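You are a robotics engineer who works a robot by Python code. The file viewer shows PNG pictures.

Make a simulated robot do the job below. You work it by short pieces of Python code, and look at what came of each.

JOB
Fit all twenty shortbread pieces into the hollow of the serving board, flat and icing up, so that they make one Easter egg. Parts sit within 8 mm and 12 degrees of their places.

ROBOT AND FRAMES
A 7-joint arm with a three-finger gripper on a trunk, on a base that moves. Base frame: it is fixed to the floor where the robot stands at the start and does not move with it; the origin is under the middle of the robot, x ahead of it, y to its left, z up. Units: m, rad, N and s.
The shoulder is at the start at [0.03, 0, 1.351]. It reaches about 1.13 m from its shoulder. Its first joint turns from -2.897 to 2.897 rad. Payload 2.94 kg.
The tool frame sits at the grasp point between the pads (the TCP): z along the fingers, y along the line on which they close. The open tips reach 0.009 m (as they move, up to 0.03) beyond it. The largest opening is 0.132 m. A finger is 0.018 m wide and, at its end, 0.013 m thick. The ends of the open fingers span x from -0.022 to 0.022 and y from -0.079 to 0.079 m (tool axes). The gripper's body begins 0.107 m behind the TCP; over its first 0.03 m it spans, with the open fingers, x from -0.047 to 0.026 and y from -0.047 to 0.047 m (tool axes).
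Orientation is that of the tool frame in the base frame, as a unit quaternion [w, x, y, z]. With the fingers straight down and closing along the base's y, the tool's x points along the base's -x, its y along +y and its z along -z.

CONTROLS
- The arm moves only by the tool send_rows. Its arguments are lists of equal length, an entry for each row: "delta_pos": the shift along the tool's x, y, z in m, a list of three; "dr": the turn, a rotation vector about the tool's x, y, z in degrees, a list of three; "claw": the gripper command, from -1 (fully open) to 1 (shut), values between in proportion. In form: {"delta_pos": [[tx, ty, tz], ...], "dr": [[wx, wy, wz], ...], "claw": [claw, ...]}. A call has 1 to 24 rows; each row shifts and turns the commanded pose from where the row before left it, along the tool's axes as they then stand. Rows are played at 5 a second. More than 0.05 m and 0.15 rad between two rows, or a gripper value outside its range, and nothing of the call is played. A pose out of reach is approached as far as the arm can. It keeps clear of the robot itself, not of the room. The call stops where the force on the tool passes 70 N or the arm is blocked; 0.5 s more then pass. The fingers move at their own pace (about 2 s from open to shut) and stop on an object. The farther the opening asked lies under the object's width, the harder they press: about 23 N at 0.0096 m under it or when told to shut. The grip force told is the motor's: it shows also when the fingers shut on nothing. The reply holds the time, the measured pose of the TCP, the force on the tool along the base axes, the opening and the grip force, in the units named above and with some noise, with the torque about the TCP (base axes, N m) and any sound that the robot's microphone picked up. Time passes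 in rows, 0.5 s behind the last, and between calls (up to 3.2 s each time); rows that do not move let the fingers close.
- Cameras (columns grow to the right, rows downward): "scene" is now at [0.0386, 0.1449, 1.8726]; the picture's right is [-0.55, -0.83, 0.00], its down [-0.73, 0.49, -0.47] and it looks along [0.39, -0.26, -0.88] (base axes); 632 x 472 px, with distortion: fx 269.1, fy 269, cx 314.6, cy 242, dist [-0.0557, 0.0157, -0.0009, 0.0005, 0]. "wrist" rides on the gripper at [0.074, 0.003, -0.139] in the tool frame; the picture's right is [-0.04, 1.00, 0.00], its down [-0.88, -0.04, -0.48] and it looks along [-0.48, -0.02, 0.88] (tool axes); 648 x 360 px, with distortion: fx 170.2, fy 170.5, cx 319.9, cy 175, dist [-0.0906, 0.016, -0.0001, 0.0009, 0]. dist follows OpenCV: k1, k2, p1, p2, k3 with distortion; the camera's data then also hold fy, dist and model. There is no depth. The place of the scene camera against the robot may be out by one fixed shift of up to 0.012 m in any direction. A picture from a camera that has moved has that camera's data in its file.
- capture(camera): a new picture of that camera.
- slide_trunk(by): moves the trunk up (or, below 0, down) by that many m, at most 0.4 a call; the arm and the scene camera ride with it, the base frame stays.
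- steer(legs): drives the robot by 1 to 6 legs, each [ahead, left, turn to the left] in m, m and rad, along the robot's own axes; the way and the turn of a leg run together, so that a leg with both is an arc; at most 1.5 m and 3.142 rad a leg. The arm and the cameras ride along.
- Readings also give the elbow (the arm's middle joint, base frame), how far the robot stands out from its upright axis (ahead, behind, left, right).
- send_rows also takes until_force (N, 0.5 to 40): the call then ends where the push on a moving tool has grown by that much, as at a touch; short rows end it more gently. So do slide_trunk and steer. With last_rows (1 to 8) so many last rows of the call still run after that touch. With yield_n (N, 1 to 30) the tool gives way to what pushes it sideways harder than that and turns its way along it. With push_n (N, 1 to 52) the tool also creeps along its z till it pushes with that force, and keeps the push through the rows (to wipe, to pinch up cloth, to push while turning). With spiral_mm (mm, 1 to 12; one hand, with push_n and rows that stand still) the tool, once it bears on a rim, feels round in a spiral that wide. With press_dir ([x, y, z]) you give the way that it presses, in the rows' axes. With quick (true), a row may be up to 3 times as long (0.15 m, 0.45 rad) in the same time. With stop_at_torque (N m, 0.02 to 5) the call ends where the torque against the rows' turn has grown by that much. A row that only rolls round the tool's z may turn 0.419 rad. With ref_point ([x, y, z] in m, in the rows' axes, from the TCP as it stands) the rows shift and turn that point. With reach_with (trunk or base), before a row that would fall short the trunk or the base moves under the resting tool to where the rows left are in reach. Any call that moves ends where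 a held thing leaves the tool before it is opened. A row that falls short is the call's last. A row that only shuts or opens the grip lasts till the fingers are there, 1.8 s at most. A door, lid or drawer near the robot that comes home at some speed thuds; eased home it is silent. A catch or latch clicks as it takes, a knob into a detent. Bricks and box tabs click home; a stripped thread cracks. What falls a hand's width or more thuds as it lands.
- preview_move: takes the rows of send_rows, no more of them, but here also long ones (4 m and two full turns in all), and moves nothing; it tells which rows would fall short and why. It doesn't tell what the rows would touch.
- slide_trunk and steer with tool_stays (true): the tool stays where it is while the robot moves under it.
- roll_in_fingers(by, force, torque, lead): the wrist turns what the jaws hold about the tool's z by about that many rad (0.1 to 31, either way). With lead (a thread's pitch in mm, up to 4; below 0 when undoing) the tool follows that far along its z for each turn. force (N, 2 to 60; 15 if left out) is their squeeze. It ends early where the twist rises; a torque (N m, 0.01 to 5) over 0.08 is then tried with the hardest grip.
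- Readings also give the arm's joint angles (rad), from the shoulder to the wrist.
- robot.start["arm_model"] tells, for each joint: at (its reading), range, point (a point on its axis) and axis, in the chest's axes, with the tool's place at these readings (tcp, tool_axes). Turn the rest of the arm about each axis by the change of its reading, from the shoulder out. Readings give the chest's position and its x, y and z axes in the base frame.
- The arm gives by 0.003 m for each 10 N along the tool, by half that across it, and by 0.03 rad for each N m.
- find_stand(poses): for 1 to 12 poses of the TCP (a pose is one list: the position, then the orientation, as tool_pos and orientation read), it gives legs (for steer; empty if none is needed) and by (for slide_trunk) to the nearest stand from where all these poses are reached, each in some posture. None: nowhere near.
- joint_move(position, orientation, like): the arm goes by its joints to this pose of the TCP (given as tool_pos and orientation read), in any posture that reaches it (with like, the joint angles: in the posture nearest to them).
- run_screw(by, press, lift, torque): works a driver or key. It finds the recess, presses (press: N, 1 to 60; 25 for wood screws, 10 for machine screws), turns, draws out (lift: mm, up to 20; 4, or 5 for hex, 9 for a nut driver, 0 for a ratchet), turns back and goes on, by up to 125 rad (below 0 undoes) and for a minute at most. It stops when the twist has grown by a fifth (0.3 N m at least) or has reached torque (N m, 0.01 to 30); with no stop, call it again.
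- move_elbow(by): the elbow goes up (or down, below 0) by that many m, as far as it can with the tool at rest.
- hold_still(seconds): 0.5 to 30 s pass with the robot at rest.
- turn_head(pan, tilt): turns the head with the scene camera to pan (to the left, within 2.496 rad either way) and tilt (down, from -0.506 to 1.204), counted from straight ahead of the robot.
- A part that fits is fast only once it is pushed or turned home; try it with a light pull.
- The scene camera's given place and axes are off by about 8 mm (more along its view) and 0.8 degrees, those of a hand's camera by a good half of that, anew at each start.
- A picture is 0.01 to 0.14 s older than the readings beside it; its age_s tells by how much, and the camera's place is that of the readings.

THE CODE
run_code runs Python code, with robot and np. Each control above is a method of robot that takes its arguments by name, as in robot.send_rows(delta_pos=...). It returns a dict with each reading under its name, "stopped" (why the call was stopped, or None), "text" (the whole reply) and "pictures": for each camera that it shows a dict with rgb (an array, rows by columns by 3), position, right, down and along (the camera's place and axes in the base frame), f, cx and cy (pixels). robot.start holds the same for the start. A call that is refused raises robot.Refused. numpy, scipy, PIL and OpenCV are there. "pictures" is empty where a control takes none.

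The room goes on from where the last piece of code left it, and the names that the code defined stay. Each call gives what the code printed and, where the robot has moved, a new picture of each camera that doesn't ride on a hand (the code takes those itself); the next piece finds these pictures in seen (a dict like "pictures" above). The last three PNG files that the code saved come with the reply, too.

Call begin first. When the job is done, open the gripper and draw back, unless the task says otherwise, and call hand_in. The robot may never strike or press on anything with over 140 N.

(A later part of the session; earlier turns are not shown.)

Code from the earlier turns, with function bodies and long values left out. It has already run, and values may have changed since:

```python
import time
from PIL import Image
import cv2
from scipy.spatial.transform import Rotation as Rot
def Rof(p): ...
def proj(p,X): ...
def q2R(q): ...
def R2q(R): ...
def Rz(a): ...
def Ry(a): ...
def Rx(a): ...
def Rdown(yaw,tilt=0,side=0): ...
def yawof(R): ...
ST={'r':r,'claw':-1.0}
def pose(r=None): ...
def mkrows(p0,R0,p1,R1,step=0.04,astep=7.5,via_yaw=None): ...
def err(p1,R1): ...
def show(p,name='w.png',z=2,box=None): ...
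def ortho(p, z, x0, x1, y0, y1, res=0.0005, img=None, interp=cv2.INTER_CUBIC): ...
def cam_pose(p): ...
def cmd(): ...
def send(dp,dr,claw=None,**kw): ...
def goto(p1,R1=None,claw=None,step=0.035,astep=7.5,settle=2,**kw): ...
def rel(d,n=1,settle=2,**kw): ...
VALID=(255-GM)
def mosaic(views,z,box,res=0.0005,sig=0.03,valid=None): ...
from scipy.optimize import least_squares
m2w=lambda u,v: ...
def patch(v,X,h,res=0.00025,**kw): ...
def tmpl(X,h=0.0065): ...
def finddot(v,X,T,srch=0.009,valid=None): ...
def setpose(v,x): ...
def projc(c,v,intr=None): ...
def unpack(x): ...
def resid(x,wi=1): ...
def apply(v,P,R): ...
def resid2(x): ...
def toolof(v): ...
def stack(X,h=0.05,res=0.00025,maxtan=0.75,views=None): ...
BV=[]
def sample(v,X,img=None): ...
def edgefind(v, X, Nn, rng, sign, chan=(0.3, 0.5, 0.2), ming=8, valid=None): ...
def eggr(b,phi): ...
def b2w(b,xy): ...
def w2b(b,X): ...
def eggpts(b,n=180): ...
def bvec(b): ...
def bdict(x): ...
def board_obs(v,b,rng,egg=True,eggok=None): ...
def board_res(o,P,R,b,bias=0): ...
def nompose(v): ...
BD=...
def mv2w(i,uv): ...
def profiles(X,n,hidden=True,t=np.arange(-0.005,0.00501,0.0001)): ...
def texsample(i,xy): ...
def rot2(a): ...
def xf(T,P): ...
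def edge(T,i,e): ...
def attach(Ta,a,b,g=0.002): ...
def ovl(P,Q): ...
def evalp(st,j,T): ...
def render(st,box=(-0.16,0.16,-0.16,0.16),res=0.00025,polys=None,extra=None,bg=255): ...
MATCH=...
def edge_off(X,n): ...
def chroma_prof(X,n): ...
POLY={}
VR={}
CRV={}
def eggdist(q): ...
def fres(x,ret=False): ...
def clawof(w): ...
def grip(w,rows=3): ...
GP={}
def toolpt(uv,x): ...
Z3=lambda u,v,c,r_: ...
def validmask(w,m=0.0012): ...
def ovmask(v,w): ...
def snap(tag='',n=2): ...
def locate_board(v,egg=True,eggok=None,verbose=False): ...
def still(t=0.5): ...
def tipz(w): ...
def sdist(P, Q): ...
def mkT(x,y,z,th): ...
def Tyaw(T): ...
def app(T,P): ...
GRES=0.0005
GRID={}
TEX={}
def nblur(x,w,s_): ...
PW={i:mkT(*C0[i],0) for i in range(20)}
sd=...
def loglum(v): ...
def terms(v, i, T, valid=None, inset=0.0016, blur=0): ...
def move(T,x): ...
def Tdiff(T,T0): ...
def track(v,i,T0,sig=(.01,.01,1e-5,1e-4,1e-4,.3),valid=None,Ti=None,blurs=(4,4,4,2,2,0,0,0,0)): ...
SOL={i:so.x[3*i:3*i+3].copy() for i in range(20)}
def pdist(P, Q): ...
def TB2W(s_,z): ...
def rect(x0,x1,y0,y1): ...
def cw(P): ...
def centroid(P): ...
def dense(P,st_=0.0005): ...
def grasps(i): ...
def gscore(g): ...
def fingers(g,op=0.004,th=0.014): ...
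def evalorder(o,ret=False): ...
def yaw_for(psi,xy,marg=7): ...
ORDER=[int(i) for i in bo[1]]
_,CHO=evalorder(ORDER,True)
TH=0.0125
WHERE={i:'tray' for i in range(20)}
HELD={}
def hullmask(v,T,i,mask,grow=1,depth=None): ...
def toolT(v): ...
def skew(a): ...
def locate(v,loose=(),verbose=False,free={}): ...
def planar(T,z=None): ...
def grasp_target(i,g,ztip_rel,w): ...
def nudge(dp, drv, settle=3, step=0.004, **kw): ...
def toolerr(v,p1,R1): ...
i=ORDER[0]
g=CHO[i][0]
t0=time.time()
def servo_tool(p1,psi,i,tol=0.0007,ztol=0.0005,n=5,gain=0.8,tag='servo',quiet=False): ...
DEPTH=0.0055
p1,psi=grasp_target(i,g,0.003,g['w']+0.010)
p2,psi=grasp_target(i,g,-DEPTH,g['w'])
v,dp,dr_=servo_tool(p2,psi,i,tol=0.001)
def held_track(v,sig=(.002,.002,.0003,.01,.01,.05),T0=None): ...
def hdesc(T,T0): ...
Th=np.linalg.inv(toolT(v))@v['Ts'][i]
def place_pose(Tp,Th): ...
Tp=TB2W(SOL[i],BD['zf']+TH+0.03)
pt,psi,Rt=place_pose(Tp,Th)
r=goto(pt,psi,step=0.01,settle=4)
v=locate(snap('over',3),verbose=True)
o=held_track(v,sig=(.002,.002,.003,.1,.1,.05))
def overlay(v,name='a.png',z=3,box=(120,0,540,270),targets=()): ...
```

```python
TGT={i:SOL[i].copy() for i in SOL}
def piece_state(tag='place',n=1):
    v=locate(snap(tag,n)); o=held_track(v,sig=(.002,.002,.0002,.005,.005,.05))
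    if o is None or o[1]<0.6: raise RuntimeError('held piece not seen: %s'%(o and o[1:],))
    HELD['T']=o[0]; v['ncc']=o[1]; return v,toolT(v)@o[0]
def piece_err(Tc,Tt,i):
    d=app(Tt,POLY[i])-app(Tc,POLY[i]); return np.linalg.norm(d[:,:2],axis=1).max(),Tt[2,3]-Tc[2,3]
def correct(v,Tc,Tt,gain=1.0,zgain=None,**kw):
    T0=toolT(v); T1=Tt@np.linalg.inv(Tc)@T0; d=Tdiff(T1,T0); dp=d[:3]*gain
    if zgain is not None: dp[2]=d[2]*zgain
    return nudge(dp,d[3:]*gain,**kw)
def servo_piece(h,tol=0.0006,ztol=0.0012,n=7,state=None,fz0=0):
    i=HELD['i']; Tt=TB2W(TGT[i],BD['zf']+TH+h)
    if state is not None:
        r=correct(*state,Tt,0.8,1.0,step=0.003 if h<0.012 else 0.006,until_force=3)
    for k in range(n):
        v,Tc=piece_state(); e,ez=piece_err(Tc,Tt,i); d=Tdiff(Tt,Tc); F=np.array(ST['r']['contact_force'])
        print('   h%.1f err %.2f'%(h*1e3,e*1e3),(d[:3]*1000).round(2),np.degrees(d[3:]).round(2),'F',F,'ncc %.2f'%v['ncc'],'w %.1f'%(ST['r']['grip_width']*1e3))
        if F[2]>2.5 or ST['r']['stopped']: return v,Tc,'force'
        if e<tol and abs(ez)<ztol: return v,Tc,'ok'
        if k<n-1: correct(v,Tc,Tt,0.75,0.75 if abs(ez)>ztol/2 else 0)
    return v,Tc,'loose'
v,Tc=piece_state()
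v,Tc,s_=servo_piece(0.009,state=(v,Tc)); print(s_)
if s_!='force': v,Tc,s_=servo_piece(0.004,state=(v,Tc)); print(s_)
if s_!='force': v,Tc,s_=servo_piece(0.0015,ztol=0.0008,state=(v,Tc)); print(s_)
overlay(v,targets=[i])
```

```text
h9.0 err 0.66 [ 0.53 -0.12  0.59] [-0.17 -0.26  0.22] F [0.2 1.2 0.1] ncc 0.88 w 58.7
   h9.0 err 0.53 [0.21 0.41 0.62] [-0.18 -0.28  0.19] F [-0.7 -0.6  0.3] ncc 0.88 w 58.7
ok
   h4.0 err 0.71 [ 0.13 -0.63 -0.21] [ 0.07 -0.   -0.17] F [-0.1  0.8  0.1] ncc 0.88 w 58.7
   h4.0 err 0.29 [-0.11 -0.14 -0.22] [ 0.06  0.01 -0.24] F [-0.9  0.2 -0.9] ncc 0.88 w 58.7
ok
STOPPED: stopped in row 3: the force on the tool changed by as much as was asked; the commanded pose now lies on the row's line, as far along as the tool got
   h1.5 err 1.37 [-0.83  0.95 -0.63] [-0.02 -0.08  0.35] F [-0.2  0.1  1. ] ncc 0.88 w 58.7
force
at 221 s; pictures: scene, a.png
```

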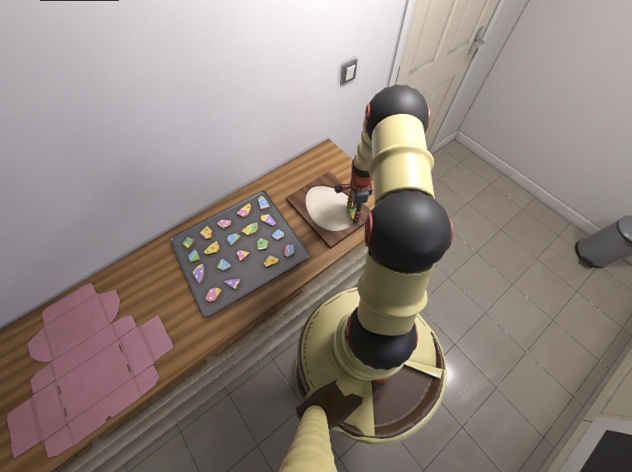

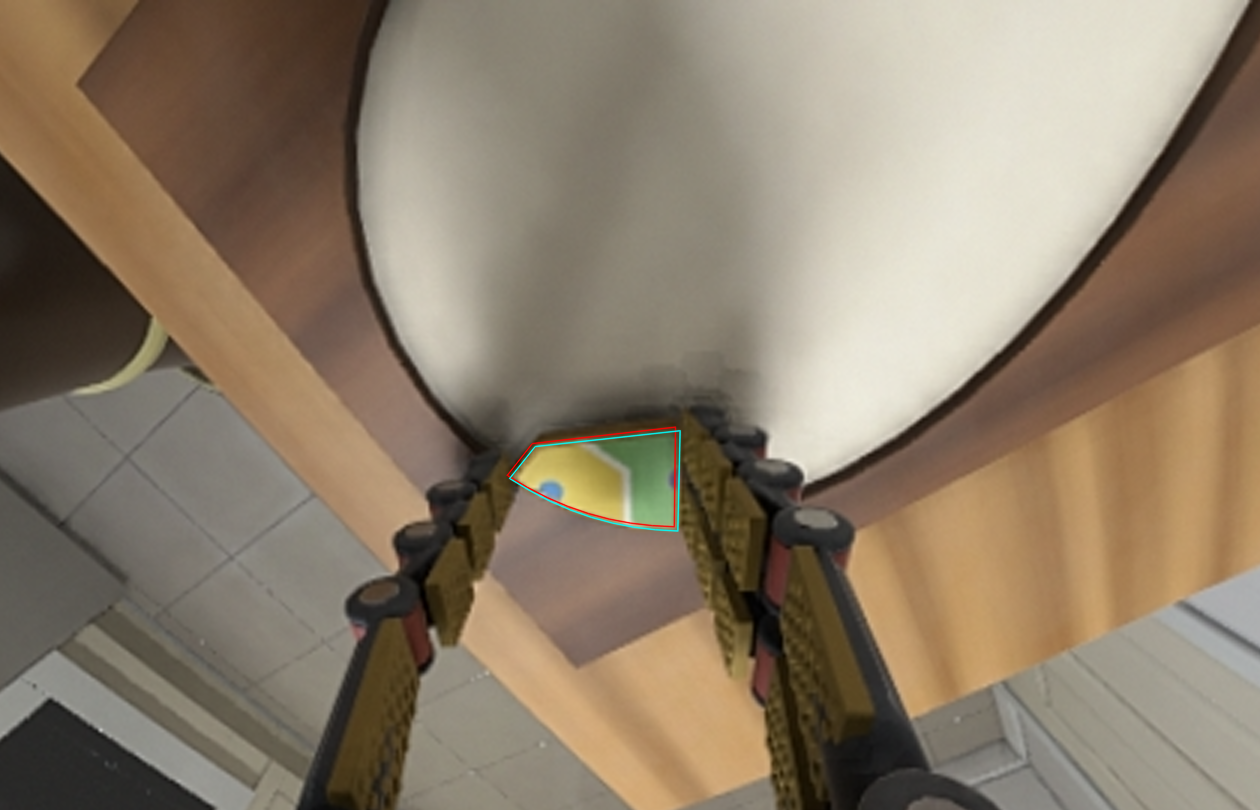

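```python
ST['cR']=Rot.from_rotvec([0,0,0]).as_matrix()@toolT(v)[:3,:3]
still(0.6)
v,Tc,s_=servo_piece(0.0025,tol=0.0005); print(s_)
for k in range(8):
    Tt=TB2W(TGT[i],Tc[2,3]-0.0006); correct(v,Tc,Tt,0.6,1.0); r=still(0.8); v,Tc=piece_state()
    print('top-floor %.2f'%((Tc[2,3]-BD['zf'])*1e3),'tip-floor %.2f'%((toolT(v)[2,3]-tipz(HELD['w'])-BD['zf'])*1e3),(Tdiff(Tt,Tc)[:2]*1e3).round(2),r['contact_force'],r['wrist_torque'],r['grip_width'])
    if r['contact_force'][2]>2: break
```

```text
h2.5 err 1.21 [-0.72  0.85  0.39] [-0.01 -0.1   0.3 ] F [-1.   0.5 -0.1] ncc 0.88 w 58.7
   h2.5 err 0.61 [ 0.34 -0.33  0.35] [-0.06 -0.13  0.33] F [0.6 0.2 0.8] ncc 0.88 w 58.7
   h2.5 err 0.57 [ 0.51 -0.13  0.01] [-0.09 -0.18 -0.16] F [-0.7  0.8  0.2] ncc 0.88 w 58.7
   h2.5 err 0.74 [ 0.55  0.37 -0.04] [ 0.04  0.17 -0.13] F [-0.3  1.1  0.3] ncc 0.88 w 58.7
   h2.5 err 0.47 [-0.41 -0.01 -0.03] [ 0.11  0.23 -0.1 ] F [ 0.6 -0.1 -0.5] ncc 0.88 w 58.7
ok
top-floor 14.64 tip-floor 8.59 [-0.52 -0.61] [0.0, 1.3, 0.9] [0.06, 0.04, -0.03] 0.0587
top-floor 14.42 tip-floor 8.42 [-0.69 -0.6 ] [-0.1, 1.2, 1.7] [0.11, 0.11, -0.05] 0.0587
top-floor 14.38 tip-floor 8.35 [-0.43  0.16] [1.3, 1.1, 4.7] [0.09, 0.13, -0.07] 0.0587
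at 230 s; pictures: scene
```

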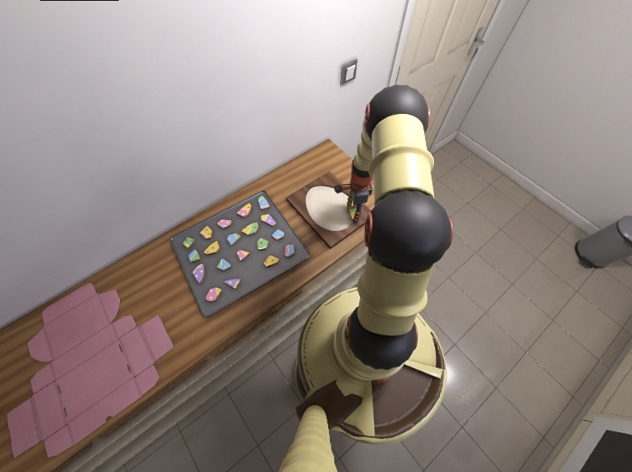

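```python
nudge(np.array([0,0,0.0005]),np.zeros(3)); r=still(0.6); print(r['contact_force'])
v,Tc=piece_state(); Tt=TB2W(TGT[i],Tc[2,3]); print('before',(Tdiff(Tt,Tc)*1e3).round(2),(Tc[2,3]-BD['zf'])*1e3)
r=grip(HELD['w']+0.006,3); r=still(0.5); print(r['grip_width'],r['gripper_force'],r['contact_force'])
PW[i]=planar(Tc); WHERE[i]='board'; HELD.clear()
FR=(.004,.004,.003,.05,.05,.1)
v=locate(snap('rel',2),free={i:FR},loose=[i]); print('released',hdesc(v['Ts'][i],PW[i]),v['info'])
nudge(np.array([0,0,0.012]),np.zeros(3),step=0.004,settle=0); nudge(np.array([0,0,0.015]),np.zeros(3),step=0.01)
vs=[locate(snap('chk',2),free={i:FR},loose=[i])]
for T,y in (([0.62,-0.38,0.965],-60),([0.66,-0.41,0.965],0),([0.62,-0.36,0.965],60)):
    goto(T,y,settle=4); vs.append(locate(snap('chk',2),free={i:FR},loose=[i]))
for v in vs: print(hdesc(v['Ts'][i],PW[i]),v['info'],(v['psd'][i]*1e3).round(2))
def multi(i,vs,sig=(.004,.004,.003,.1,.1,.1)):
    T=PW[i].copy(); Lp=np.diag(1/np.array(sig)**2)
    for bl in (3,1.5,0,0,0):
        H=Lp.copy(); b=-Lp@Tdiff(T,PW[i]); nc=[]
        for v in vs:
            tm=terms(v,i,T,blur=bl)
            if tm is not None and (bl or tm[2]>0.6):
                # allow for the camera's own error
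                Cc=np.diag(np.r_[[1.2e-4]*3,[1e-3]*3]**2); Wt=np.linalg.inv(np.eye(6)+tm[0]@Cc); H+=Wt@tm[0]; b+=Wt@tm[1]; nc.append(round(tm[2],2))
        T=move(T,np.linalg.solve(H,b))
    return T,np.sqrt(np.diag(np.linalg.inv(H))),nc
T,sd,nc=multi(i,vs); print(hdesc(T,PW[i]),(sd*1e3).round(2),nc,'top-floor',(T[2,3]-BD['zf'])*1e3)
overlay(vs[2],targets=[i]); overlay(vs[3],'b.png',targets=[i])
```

```text
[0.1, 2.1, 2.5]
before [-0.47  0.2   0.   -3.08 -0.74  2.09] 14.40019282634941
0.064 0.0 [1.1, -1.3, 2.2]
released dxyz [ 0.47 -0.2  -1.48] rot [-1.36  1.75 -0.05] {17: (0.8927757143974304, np.float64(1.0))}
dxyz [ 0.48  0.19 -0.5 ] rot [-1.87  1.15  0.36] {17: (0.8653647303581238, np.float64(1.0))} [ 0.17  0.31  0.77 22.89 21.19  8.54]
Traceback (most recent call last):
  File "code43", line 12, in <module>
    for v in vs: print(hdesc(v['Ts'][i],PW[i]),v['info'],(v['psd'][i]*1e3).round(2))
                             ~~~~~~~^^^
KeyError: 17
at 243 s; pictures: scene
```

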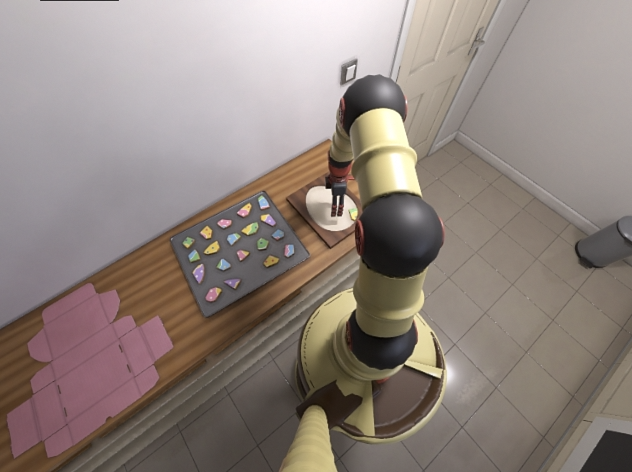

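```python
for v in vs: print(hdesc(v['Ts'][i],PW[i]) if i in v['Ts'] else None,v['info'],v['x']*1000)
def multi(i,vs,sig=(.004,.004,.003,.1,.1,.1)):
    T=PW[i].copy(); Lp=np.diag(1/np.array(sig)**2)
    for bl in (3,1.5,0,0,0):
        H=Lp.copy(); b=-Lp@Tdiff(T,PW[i]); nc=[]
        for v in vs:
            tm=terms(v,i,T,blur=bl)
            if tm is not None and (bl or tm[2]>0.6):
                Cc=np.diag(np.r_[[1.2e-4]*3,[1e-3]*3]**2); Wt=np.linalg.inv(np.eye(6)+tm[0]@Cc); H+=Wt@tm[0]; b+=Wt@tm[1]; nc.append(round(tm[2],2))
        T=move(T,np.linalg.solve(H,b))
    return T,np.sqrt(np.diag(np.linalg.inv(H))),nc
goto([0.56,-0.34,0.955],0,settle=4); vs.append(locate(snap('chk',2),free={i:FR},loose=[i]))
goto([0.65,-0.36,0.955],0,settle=4); vs.append(locate(snap('chk',2),free={i:FR},loose=[i]))
T,sd,nc=multi(i,vs); print(hdesc(T,PW[i]),(sd*1e3).round(2),nc,'top-floor',(T[2,3]-BD['zf'])*1e3)
tl=[]
for v in (vs[2],vs[3],vs[5]):
    c=proj(v,T[:3,3])[0]; im=cv2.resize(v['rgb'],None,fx=6,fy=6,interpolation=cv2.INTER_CUBIC); im=cv2.copyMakeBorder(im,300,300,300,300,0)
    dr=lambda P,col:cv2.polylines(im,[(((proj(v,P)+.5)*6-.5+300)*16).astype(np.int32)],True,col,1,cv2.LINE_AA,shift=4)
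    P=app(T,POLY[i]); dr(P,(255,0,0)); P[:,2]=BD['zf']; dr(P,(0,255,255))
    E_=b2w(BD,eggpts(BD)[0]); dr(np.c_[E_,np.full(len(E_),BD['zt'])],(0,255,0))
    x,y=(c*6+300).astype(int); tl.append(im[y-300:y+300,x-300:x+300])
Image.fromarray(np.hstack(tl)).save('a.png')
```

```text
dxyz [ 0.48  0.19 -0.5 ] rot [-1.87  1.15  0.36] {17: (0.8653647303581238, np.float64(1.0))} [-0.0158  0.4928 -0.5969  0.905   0.6229 -0.9385]
None {} [ 0.6793  0.5272  1.0227 -0.6491 -0.0538  0.7492]
dxyz [ 0.45 -0.32  0.25] rot [-4.26  1.61  0.4 ] {17: (0.9074182510375977, np.float64(1.0))} [-0.7456 -0.0293  0.5318  0.4604 -0.3594 -1.5484]
dxyz [ 0.29 -0.55  0.56] rot [-2.31  1.57  0.32] {17: (0.8933548331260681, np.float64(1.0))} [-0.3331 -0.7091  0.3572  1.4062  0.5735  0.6648]
dxyz [ 0.23 -0.46 -1.75] rot [-3.86  2.33  0.02] [ 0.06  0.09  0.29 12.75 11.48  2.41] [0.86, 0.92, 0.91, 0.81, 0.9] top-floor 12.654195108776634
at 248 s; pictures: scene, a.png
```

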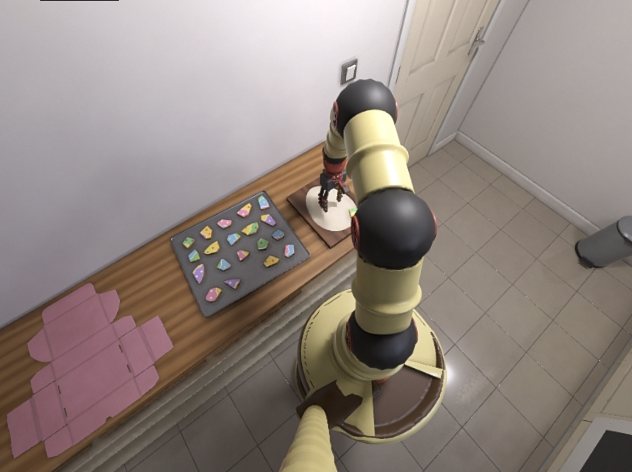

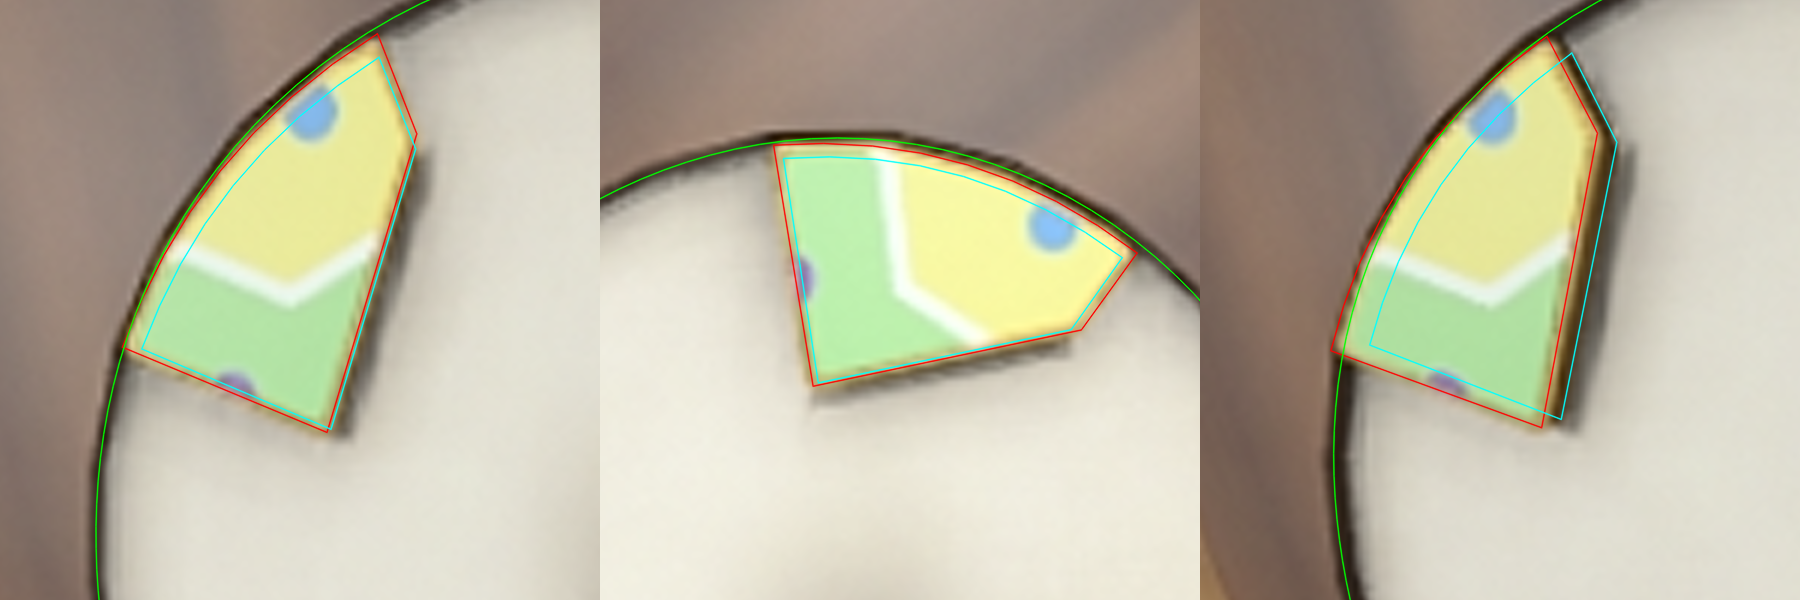

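```python
RO=[]
P_,n_=eggpts(BD,120); Pw=b2w(BD,P_); nw=np.c_[n_@rot2(BD['th']).T,np.zeros(len(n_))]
for v in BV+[GP[0.09]]:
    if 'valid' not in v: v['valid']=VALID if v['r']['grip_width']>0.128 else validmask(v['r']['grip_width'])
    if v is GP[0.09]: continue
    X=np.c_[Pw,np.full(len(Pw),0.902)]+nw*0.001; tn=-((v['position']-X)*nw).sum(1)/(v['position'][2]-0.902)
    ok,Xe,g_=edgefind(v,X,nw,0.0025,1,chan=(.6,.3,.1),ming=4)
    for k in np.where(ok&(tn>0.15)&(tn<1.1))[0]: RO.append((k,tn[k],(Xe[k,:2]-Pw[k])@nw[k,:2],(v['position'][2]-0.902)))
RO=np.array(RO)
for a in np.arange(0.15,1.1,0.1):
    m=(RO[:,1]>a)&(RO[:,1]<a+.1)
    if m.sum()>3: print(round(a+.05,2),m.sum(),round(np.median(RO[m,2])*1e3,2),round(np.std(RO[m,2])*1e3,2))
m=RO[:,1]>0.4; co=np.polyfit(RO[m,1],RO[m,2],1); print('rim z',0.902+co[0],'offset',co[1])
# profile across the wall for several view angles
tl=[]
for v,k in ((BV[2],0),(BV[1],0),(BV[3],60),(BV[2],60),(BV[1],60),(BV[9],30),(BV[9],90),(BV[0],90),(BV[0],30)):
    X=np.r_[Pw[k],0.902]; tn=-((v['position']-X)@nw[k])/(v['position'][2]-0.902); t_=np.arange(-0.012,0.012,0.00005); tg=np.array([-nw[k,1],nw[k,0],0])
    Q=X+t_[None,:,None]*nw[k]+np.arange(-0.002,0.002,0.00005)[:,None,None]*tg; im=np.ascontiguousarray(np.clip(sample(v,Q),0,255).astype(np.uint8)); cv2.line(im,(240,0),(240,15),(0,255,0),1); cv2.putText(im,'%.2f'%tn,(5,25),0,.7,(255,0,0),2); tl.append(im)
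Image.fromarray(np.vstack(tl)).save('a.png')
```

```text
0.2 83 1.03 0.38
0.3 100 0.74 0.27
0.4 257 0.51 0.36
0.5 315 0.53 0.36
0.6 104 0.51 0.39
0.7 104 0.16 0.46
0.8 106 0.18 0.45
0.9 76 0.22 0.5
1.0 15 0.35 0.73
1.1 4 0.15 0.29
rim z 0.9011494165121086 offset 0.0008867002034014977
at 248 s; pictures: a.png
```

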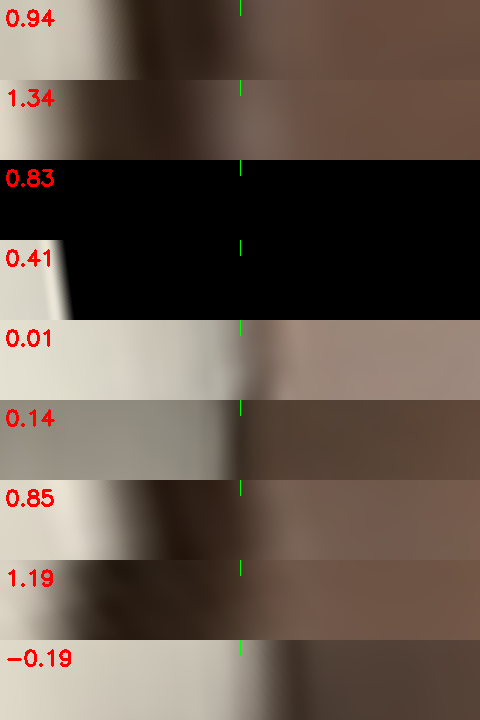

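```python
def touchdown(xy,yaw,w,z0):
    goto(np.r_[xy,0.96],yaw,claw=clawof(w),settle=2); goto(np.r_[xy,z0+tipz(w)],yaw,step=0.008,settle=3)
    v=locate(snap('t',1)); dp,dr_=toolerr(v,np.r_[xy,z0+tipz(w)],Rdown(yaw)); nudge(dp,dr_)
    for k in range(14):
        nudge(np.array([0,0,-0.0007]),np.zeros(3),settle=1); r=still(1.0); f=np.array(r['contact_force'])
        if f[2]>1.2 or k>2:
            v=locate(snap('t',1)); pt,Rt=toolof(v)
            print('  tip-floor %.2f'%((pt[2]-tipz(w)-BD['zf'])*1e3),f,r['wrist_torque'],np.degrees(Rot.from_matrix(Rt@Rdown(yaw).T).as_rotvec()).round(2),'sd %.2f'%(v['sd'][2]*1e3))
        if f[2]>3: break
    nudge(np.array([0,0,0.02]),np.zeros(3),step=0.01)
print('board top'); touchdown(b2w(BD,np.array([0.128,0.092])),4,0.03,0.9065)
print('single finger on the rim'); touchdown(b2w(BD,np.array([-0.01,-0.075])),4,0.058,0.9065)
```

```text
board top
  tip-floor 9.92 [-0.1 -0.8  0.1] [-0.01, -0.01, 0.0] [ 0.03 -0.09  0.12] sd 0.07
  tip-floor 8.65 [0.3 0.2 0.1] [-0.01, -0.01, -0.01] [ 0.02 -0.1   0.13] sd 0.07
  tip-floor 7.69 [-0.7 -1.1 -0.3] [-0.02, 0.02, -0.04] [ 0.04 -0.05  0.15] sd 0.07
  tip-floor 7.71 [ 0.8 -1.   0.5] [-0.03, 0.03, 0.02] [ 0.04 -0.05  0.15] sd 0.07
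  tip-floor 7.59 [-2.3  0.   3.1] [0.06, 0.04, 0.01] [ 0.12 -0.    0.19] sd 0.07
single finger on the rim
  tip-floor 8.14 [ 0.5 -0.3  0.9] [0.03, -0.01, -0.02] [ 0.   -0.05 -0.05] sd 0.15
  tip-floor 8.13 [ 0.2 -0.3  0.6] [-0.01, 0.01, -0.01] [ 0.01 -0.05 -0.05] sd 0.15
  tip-floor 8.10 [-0.1 -2.   2.2] [-0.15, -0.04, 0.0] [-0.29  0.01 -0.1 ] sd 0.15
  tip-floor 8.11 [ 0.  -1.3  1.6] [-0.14, -0.02, 0.01] [-0.29 -0.   -0.07] sd 0.15
  tip-floor 7.98 [-1.5 -0.2  5.4] [-0.18, 0.02, -0.03] [-0.39  0.04 -0.07] sd 0.15
at 284 s; pictures: scene
```

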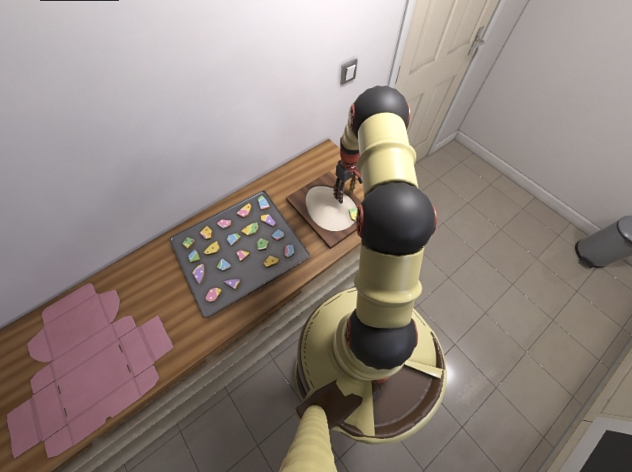

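```python
_tz=tipz
def tipz(w): return _tz(w)+0.0013
ZP=BD['zf']+0.0127; TH=0.0127; THK=0.014
def terms(v,i,T,valid=None,inset=0.0016,blur=0):
    q,sd=GRID[i]; c=(T[:3,3]-v['position'])@Rof(v)
    if c[2]<0.05 or np.hypot(c[0],c[1])>1.9*c[2]: return None
    X=app(T,q); uv=proj(v,X.reshape(-1,3)).astype(np.float32).reshape(X.shape[0],-1,2)
    m=cv2.remap(v.get('valid',VALID) if valid is None else valid,uv[...,0],uv[...,1],cv2.INTER_LINEAR)>250
    w=(m&(sd>inset)).astype(np.float32); frac=w.sum()/(sd>inset).sum()
    if frac<0.3: return None
    l=cv2.remap(loglum(v),uv[...,0],uv[...,1],cv2.INTER_CUBIC); lt=TEX[i]['l']; s_=w>0
    w6=cv2.GaussianBlur(w,(0,0),6,borderType=cv2.BORDER_CONSTANT)+1e-6
    def hp(x):
        x=x.astype(np.float32)
        if x.ndim==2: return (x-cv2.GaussianBlur(x*w,(0,0),6,borderType=cv2.BORDER_CONSTANT)/w6)[s_]
        return (x-cv2.GaussianBlur(x*w[...,None],(0,0),6,borderType=cv2.BORDER_CONSTANT)/w6[...,None])[s_]
    if blur: l=nblur(l,w,blur); lt=nblur(lt,w,blur)
    a=hp(l)
    if not blur:   # tone curve and sharpness of this picture
        B=np.stack([lt,lt*abs(lt),lt*lt,TEX[i]['lap']],-1); Bh=hp(B); n_=len(a); reg=np.diag([2e-5,2e-6,2e-6,2e-6])*n_
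        ww=np.ones(n_)
        for k in range(2):
            co=np.linalg.solve((Bh*ww[:,None]).T@Bh+reg,(Bh*ww[:,None]).T@a+reg@[0.8,0,0,0]); ww=1/(1+((a-Bh@co)/0.04)**2)
        ncc0=float(a@Bh[:,0]/np.sqrt((a@a)*(Bh[:,0]@Bh[:,0])+1e-12))
        if ncc0>0.5: lt=(B@co).astype(np.float32)
    g=np.stack(np.gradient(lt,GRES),-1)
    ray=(X-v['position'])@T[:3,:3]; k=ray[...,:2]/ray[...,2:]
    G=np.concatenate([g,-(g*k).sum(-1,keepdims=True)],-1)@T[:3,:3].T
    J=hp(-np.concatenate([G,np.cross(X-T[:3,3],G)],-1)); b=hp(lt); r=a-b
    ncc=float(a@b/np.sqrt((a@a)*(b@b)+1e-12))
    if blur and ncc>0.4:
        k=np.clip(a@b/(b@b),0.5,1.2); r=a-k*b; J=J*k
    sig=max(0.008,1.48*np.median(abs(r))); ww=1/(1+(r/(4*sig))**2)/sig**2/120
    return (J*ww[:,None]).T@J,(J*ww[:,None]).T@r,ncc,frac
for j in range(20): TEX[j]['lap']=TEX[j]['l']-cv2.GaussianBlur(TEX[j]['l'],(0,0),1.5)
T,sd,nc=multi(i,vs); print(hdesc(T,PW[i]),(sd*1e3).round(2),nc,'top-floor',(T[2,3]-BD['zf'])*1e3)
PW[i]=planar(T,ZP); T,sd,nc=multi(i,vs,sig=(.004,.004,.003,1e-3,1e-3,.1)); print('top-floor',(T[2,3]-BD['zf'])*1e3); PW[i]=planar(T,ZP)
for v in vs:
    o=track(v,i,PW[i],blurs=(0,0,0))
    if o: print(hdesc(o[0],PW[i]),o[1])
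print('vs target',hdesc(PW[i],TB2W(TGT[i],ZP)))
touchdown(app(PW[i],centroid(POLY[i]))[:2],-30,0.012,ZP+0.003)
```

```text
dxyz [ 0.26 -0.49 -2.28] rot [-4.06  3.01 -0.03] [ 0.06  0.09  0.29 13.44 11.55  2.4 ] [0.87, 0.94, 0.95, 0.85, 0.9] top-floor 12.122432201845612
top-floor 13.200267165813905
dxyz [0.01 0.03 0.  ] rot [-0.    0.    0.21] 0.8822985887527466
dxyz [-0.   -0.12  0.  ] rot [-0.    0.    0.17] 0.9405278563499451
dxyz [-0.01 -0.24  0.  ] rot [-0.    0.   -0.06] 0.9459561109542847
dxyz [ 0.08 -0.7   0.  ] rot [-0.   -0.   -1.46] 0.8953813910484314
dxyz [-0.02 -0.05  0.  ] rot [-0.    0.    0.09] 0.9270080327987671
vs target dxyz [ 0.75 -0.58  0.  ] rot [ 0.    0.   -0.07]
  tip-floor 12.80 [ 0.  -1.2  0.1] [0.06, 0.02, 0.0] [ 0.02 -0.03  0.14] sd 0.16
  tip-floor 12.75 [-0.1 -0.2  0. ] [0.0, -0.01, 0.04] [ 0.02 -0.03  0.15] sd 0.16
  tip-floor 11.44 [ 0.  -0.7 -0.1] [0.0, 0.0, -0.02] [ 0.09 -0.08  0.15] sd 0.16
  tip-floor 10.76 [-0.9 -0.4  0.7] [-0.01, -0.01, -0.03] [ 0.05 -0.06  0.14] sd 0.15
  tip-floor 10.77 [ 0.1  0.4 -0.2] [-0.02, 0.0, -0.01] [ 0.05 -0.05  0.14] sd 0.15
  tip-floor 10.70 [-1.1  1.3  2.3] [-0.05, 0.03, -0.01] [ 0.06 -0.    0.11] sd 0.15
  tip-floor 10.68 [-1.2  2.6  5.6] [0.0, 0.03, -0.02] [0.08 0.   0.11] sd 0.15
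at 304 s; pictures: scene
```

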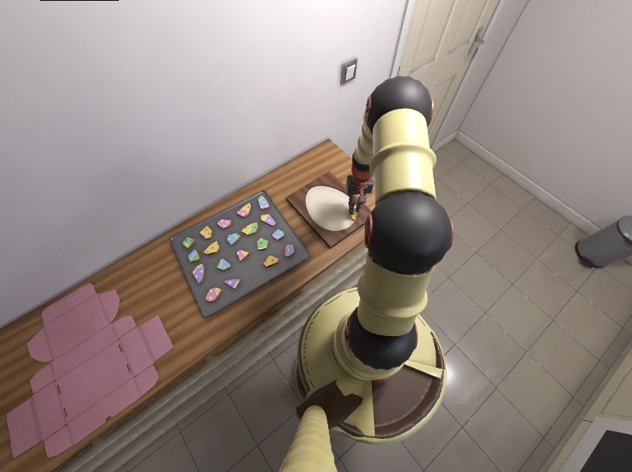

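```python
tipz=_tz
vs2=[]
for T_,y in (([0.63,-0.385,0.955],-150),([0.585,-0.33,0.955],-90),([0.56,-0.44,0.965],-30),([0.55,-0.45,0.965],30),([0.555,-0.47,0.96],90),([0.64,-0.44,0.955],130)):
    goto(T_,y,claw=clawof(0.11),settle=5); vs2.append(locate(snap('chk',3),loose=[i]))
T,sd,nc=multi(i,vs2); print(hdesc(T,PW[i]),(sd*1e3).round(2),nc,'top-floor',(T[2,3]-BD['zf'])*1e3)
T2,sd,nc=multi(i,vs2,sig=(.004,.004,.003,1e-3,1e-3,.1)); print(hdesc(T2,PW[i]),'top-floor',(T2[2,3]-BD['zf'])*1e3)
tl=[]
for v in vs2:
    o=track(v,i,planar(T2),blurs=(0,0,0))
    if o: print(hdesc(o[0],planar(T2)),o[1])
    c=proj(v,T[:3,3])[0]; im=cv2.resize(v['rgb'],None,fx=8,fy=8,interpolation=cv2.INTER_CUBIC); im=cv2.copyMakeBorder(im,300,300,300,300,0)
    dr=lambda P,col:[cv2.circle(im,tuple((((p_+.5)*8-.5+300)*16).astype(int)),32,col,-1,cv2.LINE_AA,shift=4) for p_ in proj(v,P)]
    P=app(planar(T2),VR[i]); dr(P,(255,0,0)); P[:,2]=BD['zf']; dr(P,(0,255,255))
    x,y=(c*8+300).astype(int); tl.append(im[y-250:y+250,x-300:x+300])
Image.fromarray(np.vstack([np.hstack(tl[:3]),np.hstack(tl[3:])])).save('a.png')
```

```text
dxyz [ 0.1  -0.24  0.16] rot [ 0.44 -0.75  0.09] [0.06 0.07 0.11 4.72 3.88 1.85] [0.92, 0.89, 0.92, 0.89, 0.91, 0.84] top-floor 12.863453064097197
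dxyz [ 0.11 -0.23 -0.  ] rot [ 0.   -0.02  0.09] top-floor 12.695873982232708
dxyz [ 0.15  0.22 -0.  ] rot [ 0.   -0.   -0.36] 0.9237773418426514
dxyz [-0.02  0.35  0.  ] rot [-0.    0.    0.55] 0.892471194267273
dxyz [ 0.07 -0.17  0.  ] rot [ 0.   -0.   -0.22] 0.9165840148925781
dxyz [ 0.19 -0.3   0.  ] rot [ 0.   -0.   -0.46] 0.9061604142189026
dxyz [-0.17 -0.18  0.  ] rot [ 0.   -0.    0.09] 0.91624516248703
dxyz [-0.16 -0.15  0.  ] rot [-0.   -0.   -0.28] 0.8359187245368958
at 322 s; pictures: scene, a.png
```

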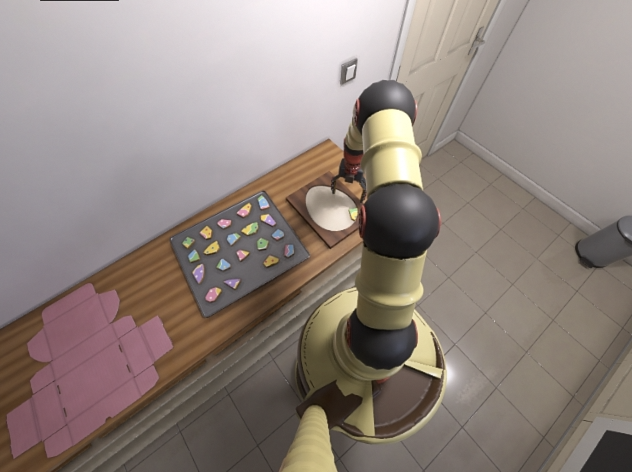

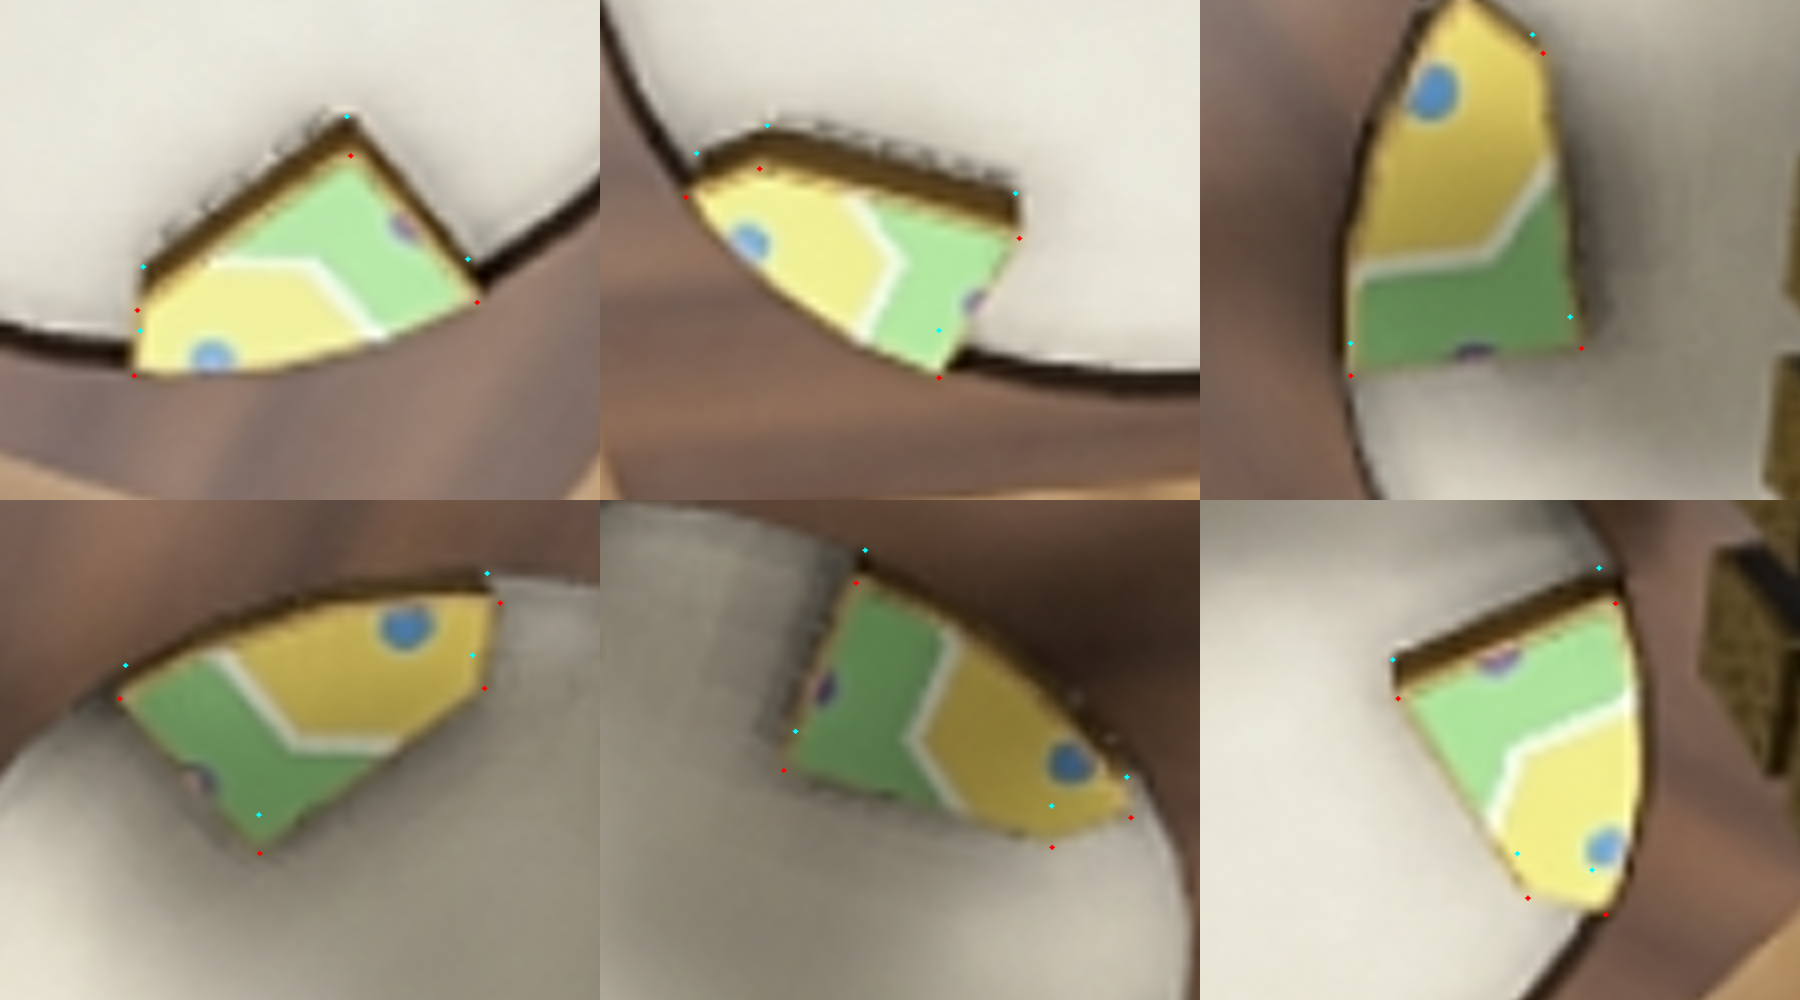

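```python
PW[17]=planar(T2,ZP)
def W2B(T): return np.r_[w2b(BD,T[:2,3]),Tyaw(T)-BD['th']]
def gaps(P):
    out=[];lab=[]
    for a,b in MATCH:
        (i,e),(j,f_)=a,b
        A=xf(P[i],VR[i][[e,(e+1)%len(VR[i])]]); B=xf(P[j],VR[j][[f_,(f_+1)%len(VR[j])]])
        da=A[1]-A[0]; db=B[0]-B[1]; d_=(da+db)/np.linalg.norm(da+db); n=np.array([-d_[1],d_[0]])
        if np.linalg.norm(da)<0.012: n=xf(np.r_[0,0,P[i][2]],NSH[a]); out+=[B[1]@n-A[0]@n+0.0005,B[0]@n-A[1]@n+0.0005]
        else: out+=[(B[1]-A[0])@n,(B[0]-A[1])@n]
        lab+=[(i,j),(i,j)]
    for i in CRV:
        d=eggdist(xf(P[i],CRV[i][[0,len(CRV[i])//2,-1]]))+0.0003; out+=list(d); lab+=[(i,-1)]*3
    return np.array(out),lab
NSH={}
for a,b in MATCH:
    d=rot2(-SOL[a[0]][2])@(xf(SOL[b[0]],centroid(POLY[b[0]]))-xf(SOL[a[0]],centroid(POLY[a[0]])))
    A=VR[a[0]][[a[1],(a[1]+1)%len(VR[a[0]])]]; d_=A[1]-A[0]; NSH[a]=np.array([-d_[1],d_[0]])/np.linalg.norm(d_)
def replan(redo=()):
    fr=[i for i in range(20) if WHERE[i]!='board' or i in redo]
    P={i:W2B(PW[i]) for i in range(20) if i not in fr}
    def f(x):
        for k,i in enumerate(fr): P[i]=SOL[i]+x[3*k:3*k+3]*[1e-3,1e-3,0.03]
        return np.r_[np.exp(-np.maximum(gaps(P)[0],-0.002)/0.0014),x*0.02]
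    if fr: x=least_squares(f,np.zeros(3*len(fr)),max_nfev=12).x; f(x)
    for i in fr: TGT[i]=P[i].copy()
    g_,lab=gaps(P); o=np.argsort(g_)[:6]; print('  tightest',[(lab[k],round(float(g_[k]*1e3),1)) for k in o])
    return P
DEPTH=0.0053
def pick(i,g,op=0.010,depth=None,shift=0.0):
    depth=depth or DEPTH; wo=g['w']+op; p0,_=cmd()
    if p0[2]<0.965: goto(np.r_[p0[:2],0.97],step=0.012,settle=0)
    pt,psi=grasp_target(i,g,0.02,wo); goto(np.r_[pt[:2],0.972],psi,claw=clawof(wo),settle=0); goto(pt,psi,step=0.01,settle=4)
    v=locate(snap('pre',2),loose=[i])
    if i not in v['Ts'] or v['info'][i][0]<0.7: raise RuntimeError('piece not found %s'%v['info'])
    print('  found',hdesc(v['Ts'][i],PW[i]),'ncc %.2f'%v['info'][i][0]); PW[i]=planar(v['Ts'][i],PW[i][2,3])
    p1,psi=grasp_target(i,g,0.003,wo); sh=Rdown(psi)[:,1]*shift; p1=p1+sh; dp,dr_=toolerr(v,p1,Rdown(psi)); nudge(dp,dr_,step=0.006)
    v,dp,dr_=servo_tool(p1,psi,i,tol=0.001,ztol=0.0012,quiet=True)
    p2,psi=grasp_target(i,g,-depth,g['w']); p2=p2+sh; dp,dr_=toolerr(v,p2,Rdown(psi)); r=nudge(dp,dr_*0.5,step=0.003,until_force=5)
    if r['stopped']: raise RuntimeError('touch on the way down')
    v,dp,dr_=servo_tool(p2,psi,i,tol=0.001,ztol=0.00045,n=8,gain=0.7,quiet=True); print('  at grasp',(dp*1e3).round(2),np.degrees(dr_).round(2),'sdz %.2f'%(v['sd'][2]*1e3),ST['r']['contact_force'])
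    if op>0.0075: grip(g['w']+0.003,2)
    grip(g['w']-0.003,3); r=still(0.6)
    if r['gripper_force']<5: grip(min(g['w']-0.0062,r['grip_width']-0.0045),3); r=still(0.6)
    v=locate(snap('closed',2),loose=[i]); Th=np.linalg.inv(toolT(v))@v['Ts'][i]
    print('  closed w %.1f (plan %.1f) force %.1f'%(r['grip_width']*1e3,g['w']*1e3,r['gripper_force']),hdesc(v['Ts'][i],PW[i]),'ncc %.2f'%v['info'][i][0],'depth %.2f'%((tipz(r['grip_width'])-Th[2,3])*1e3))
    if r['gripper_force']<4 or abs(r['grip_width']-g['w'])>0.004: raise RuntimeError('bad grasp')
    HELD.update(i=i,T=Th,T0=Th.copy(),g=g,w=r['grip_width'],src=WHERE[i]); WHERE[i]='hand'; WID[i]=(r['grip_width'],g['w'])
    nudge(np.array([0,0,0.015]),np.zeros(3),step=0.003,settle=0); r=nudge(np.array([0,0,0.025]),np.zeros(3),step=0.01)
    v=snap('lift',2); o=held_track(v); print('  lifted w %.1f force %.1f'%(r['grip_width']*1e3,r['gripper_force']),hdesc(o[0],Th),'ncc %.2f'%o[1])
    if o[1]<0.65 or r['gripper_force']<3: raise RuntimeError('lost on lift')
WID={17:(0.0587,CHO[17][0]['w'])}
def release_height(i):
    Tt=TB2W(TGT[i],ZP)@np.linalg.inv(HELD['T']); w=HELD['w']/2
    Fs=[cw(w2b(BD,app(Tt,F)[:,:2])) for F in (rect(-.0235,.0235,w,w+.0175),rect(-.0105,.0105,-w-.0175,-w))]
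    blk=[j for j in range(20) if WHERE[j]=='board' and min(pdist(F,xf(W2B(PW[j]),POLY[j])) for F in Fs)<0.0008]
    ob=0.012 if blk else (0.008 if min(eggdist(F).min() for F in Fs)<0.001 else 0)
    tip0=TH-(tipz(HELD['w'])-HELD['T0'][2,3])
    return max(0.0005,ob+0.001-tip0),blk,ob
def piece_state(tag='place',n=2):
    v=locate(snap(tag,n)); o=held_track(v,sig=(.002,.002,.0001,.002,.002,.05))
    if o is None or o[1]<0.6: raise RuntimeError('held piece not seen: %s'%(o and o[1:],))
    HELD['T']=o[0]; v['ncc']=o[1]; return v,toolT(v)@o[0]
def servo_piece(h,tol=0.0006,zlo=0.001,zhi=0.001,n=8,state=None):
    i=HELD['i']; Tt=TB2W(TGT[i],ZP+h); log=[]
    if state is not None: correct(*state,Tt,0.7,1.0,step=0.003 if h<0.012 else 0.006,until_force=5)
    for k in range(n):
        v,Tc=piece_state(); e,ez=piece_err(Tc,Tt,i); F=np.array(ST['r']['contact_force']); log.append('%.1f/%.1f'%(e*1e3,-ez*1e3))
        if np.linalg.norm(F)>2.3: F=np.array(still(1.5)['contact_force'])
        s_='force' if (np.linalg.norm(F)>2.0 or ST['r']['stopped']) else ('ok' if e<tol*(1+0.08*k) and -zlo<-ez<zhi else None)
        if s_: break
        if k<n-1: correct(v,Tc,Tt,0.65,0.0 if -zlo*.6<-ez<zhi*.6 else 0.7)
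    print('   h%.1f'%(h*1e3),s_,log,'F',F,'ncc %.2f'%v['ncc'],'in hand',hdesc(HELD['T'],HELD['T0']))
    return v,Tc,s_ or 'loose'
def carry():
    i=HELD['i']; replan(); pt,psi,Rt=place_pose(TB2W(TGT[i],ZP+0.028),HELD['T']); p0,_=cmd()
    goto(np.r_[p0[:2],max(p0[2],0.972)],step=0.01,settle=0); goto(np.r_[pt[:2],0.974],psi,step=0.025,astep=6,settle=0); r=goto(pt,psi,step=0.008,settle=4)
    print('  carried w %.1f force %.1f j7 %.2f'%(r['grip_width']*1e3,r['gripper_force'],r['joint angles'][6]))
def lower():
    i=HELD['i']; hr,blk,ob=release_height(i); nb=[b[0] if a[0]==i else a[0] for a,b in MATCH if i in (a[0],b[0])]; nb=[j for j in nb if WHERE[j]=='board']
    h0=0.0145 if nb else (0.0105 if i in CRV else 0.005); print('  release at %.1f'%(hr*1e3),'blockers',blk,'neighbours',nb)
    hs=np.linspace(h0,hr,max(2,int(np.ceil((h0-hr)/0.0047))+1)); v,Tc=piece_state()
    for k,h in enumerate(hs):
        last=k==len(hs)-1
        v,Tc,s_=servo_piece(h,tol=0.00045 if last else 0.0006,zlo=0.0005 if last else 0.0011,zhi=0.0008 if last else 0.0011,n=12 if last else 8,state=(v,Tc))
        if s_=='force' and not(last and ob==0 and piece_err(Tc,TB2W(TGT[i],ZP),i)[0]<0.0009 and Tc[2,3]<ZP+0.0008): raise RuntimeError('force while lowering')
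    HELD['last']=(v,Tc); return v,Tc
def release():
    i=HELD['i']; v,Tc=HELD['last']; w=HELD['w']
    grip(w+0.0055,4); r=still(0.5); PW[i]=planar(Tc,ZP); WHERE[i]='board'; HELD.clear(); F=r['contact_force']
    nudge(np.array([0,0,0.012]),np.zeros(3),step=0.004,settle=0); nudge(np.array([0,0,0.012]),np.zeros(3),step=0.012,claw=clawof(0.11),settle=4)
    v=locate(snap('after',3),loose=[j for j in range(20) if WHERE[j]=='board'])
    if i not in v['Ts'] or v['info'][i][0]<0.7: overlay(v,targets=[i]); raise RuntimeError('not found after release %s'%v['info'])
    Tn=planar(v['Ts'][i],ZP); print('  released F',F,'moved',hdesc(Tn,PW[i]),'ncc %.2f'%v['info'][i][0],'| off target %.2f mm'%(piece_err(Tn,TB2W(TGT[i],ZP),i)[0]*1e3)); PW[i]=Tn
    oth={j:round(piece_err(v['Ts'][j],PW[j],j)[0]*1e3,1) for j in v['Ts'] if j!=i and WHERE[j]=='board' and v['info'][j][0]>0.75 and v['info'][j][1]>0.8}; print('  others',{j:float(a) for j,a in oth.items()})
    AFT.append(v); return v
AFT=[]
t0=time.time(); i=3; pick(i,CHO[i][0]); carry(); v,Tc=lower(); overlay(v,'a.png',targets=[i]); print(time.time()-t0)
```

```text
found dxyz [-0.04  0.17 -0.  ] rot [0.   0.   0.03] ncc 0.88
  at grasp [-0.16 -0.33  0.44] [ 0.3   0.26 -0.03] sdz 0.13 [-0.7, 0.2, 0.0]
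  closed w 44.8 (plan 44.5) force 5.7 dxyz [-1.47 -0.89  0.  ] rot [-0.   -0.    0.65] ncc 0.79 depth 5.19
  lifted w 44.8 force 5.5 dxyz [ 0.03 -0.02 -0.02] rot [-0.13 -0.19  0.03] ncc 0.77
  tightest [((10, -1), 1.4), ((10, 9), 1.5), ((5, 11), 1.6), ((4, -1), 1.6), ((6, -1), 1.6), ((8, -1), 1.7)]
  carried w 44.8 force 5.7 j7 -0.07
  release at 1.5 blockers [] neighbours []
   h10.5 ok ['0.2/0.7'] F [-0.2  0.9  0.3] ncc 0.78 in hand dxyz [ 0.02  0.07 -0.01] rot [-0.   -0.01 -0.12]
   h6.0 ok ['0.6/-0.3'] F [ 0.4 -0.9 -0.7] ncc 0.78 in hand dxyz [ 0.02  0.06 -0.  ] rot [-0.   -0.01 -0.13]
   h1.5 ok ['0.5/-0.3', '0.7/-0.3', '0.4/-0.3'] F [ 0.3 -0.2 -0.3] ncc 0.79 in hand dxyz [ 0.02  0.05 -0.  ] rot [-0.   -0.01 -0.13]
78.48022317886353
at 355 s; pictures: scene, a.png
```

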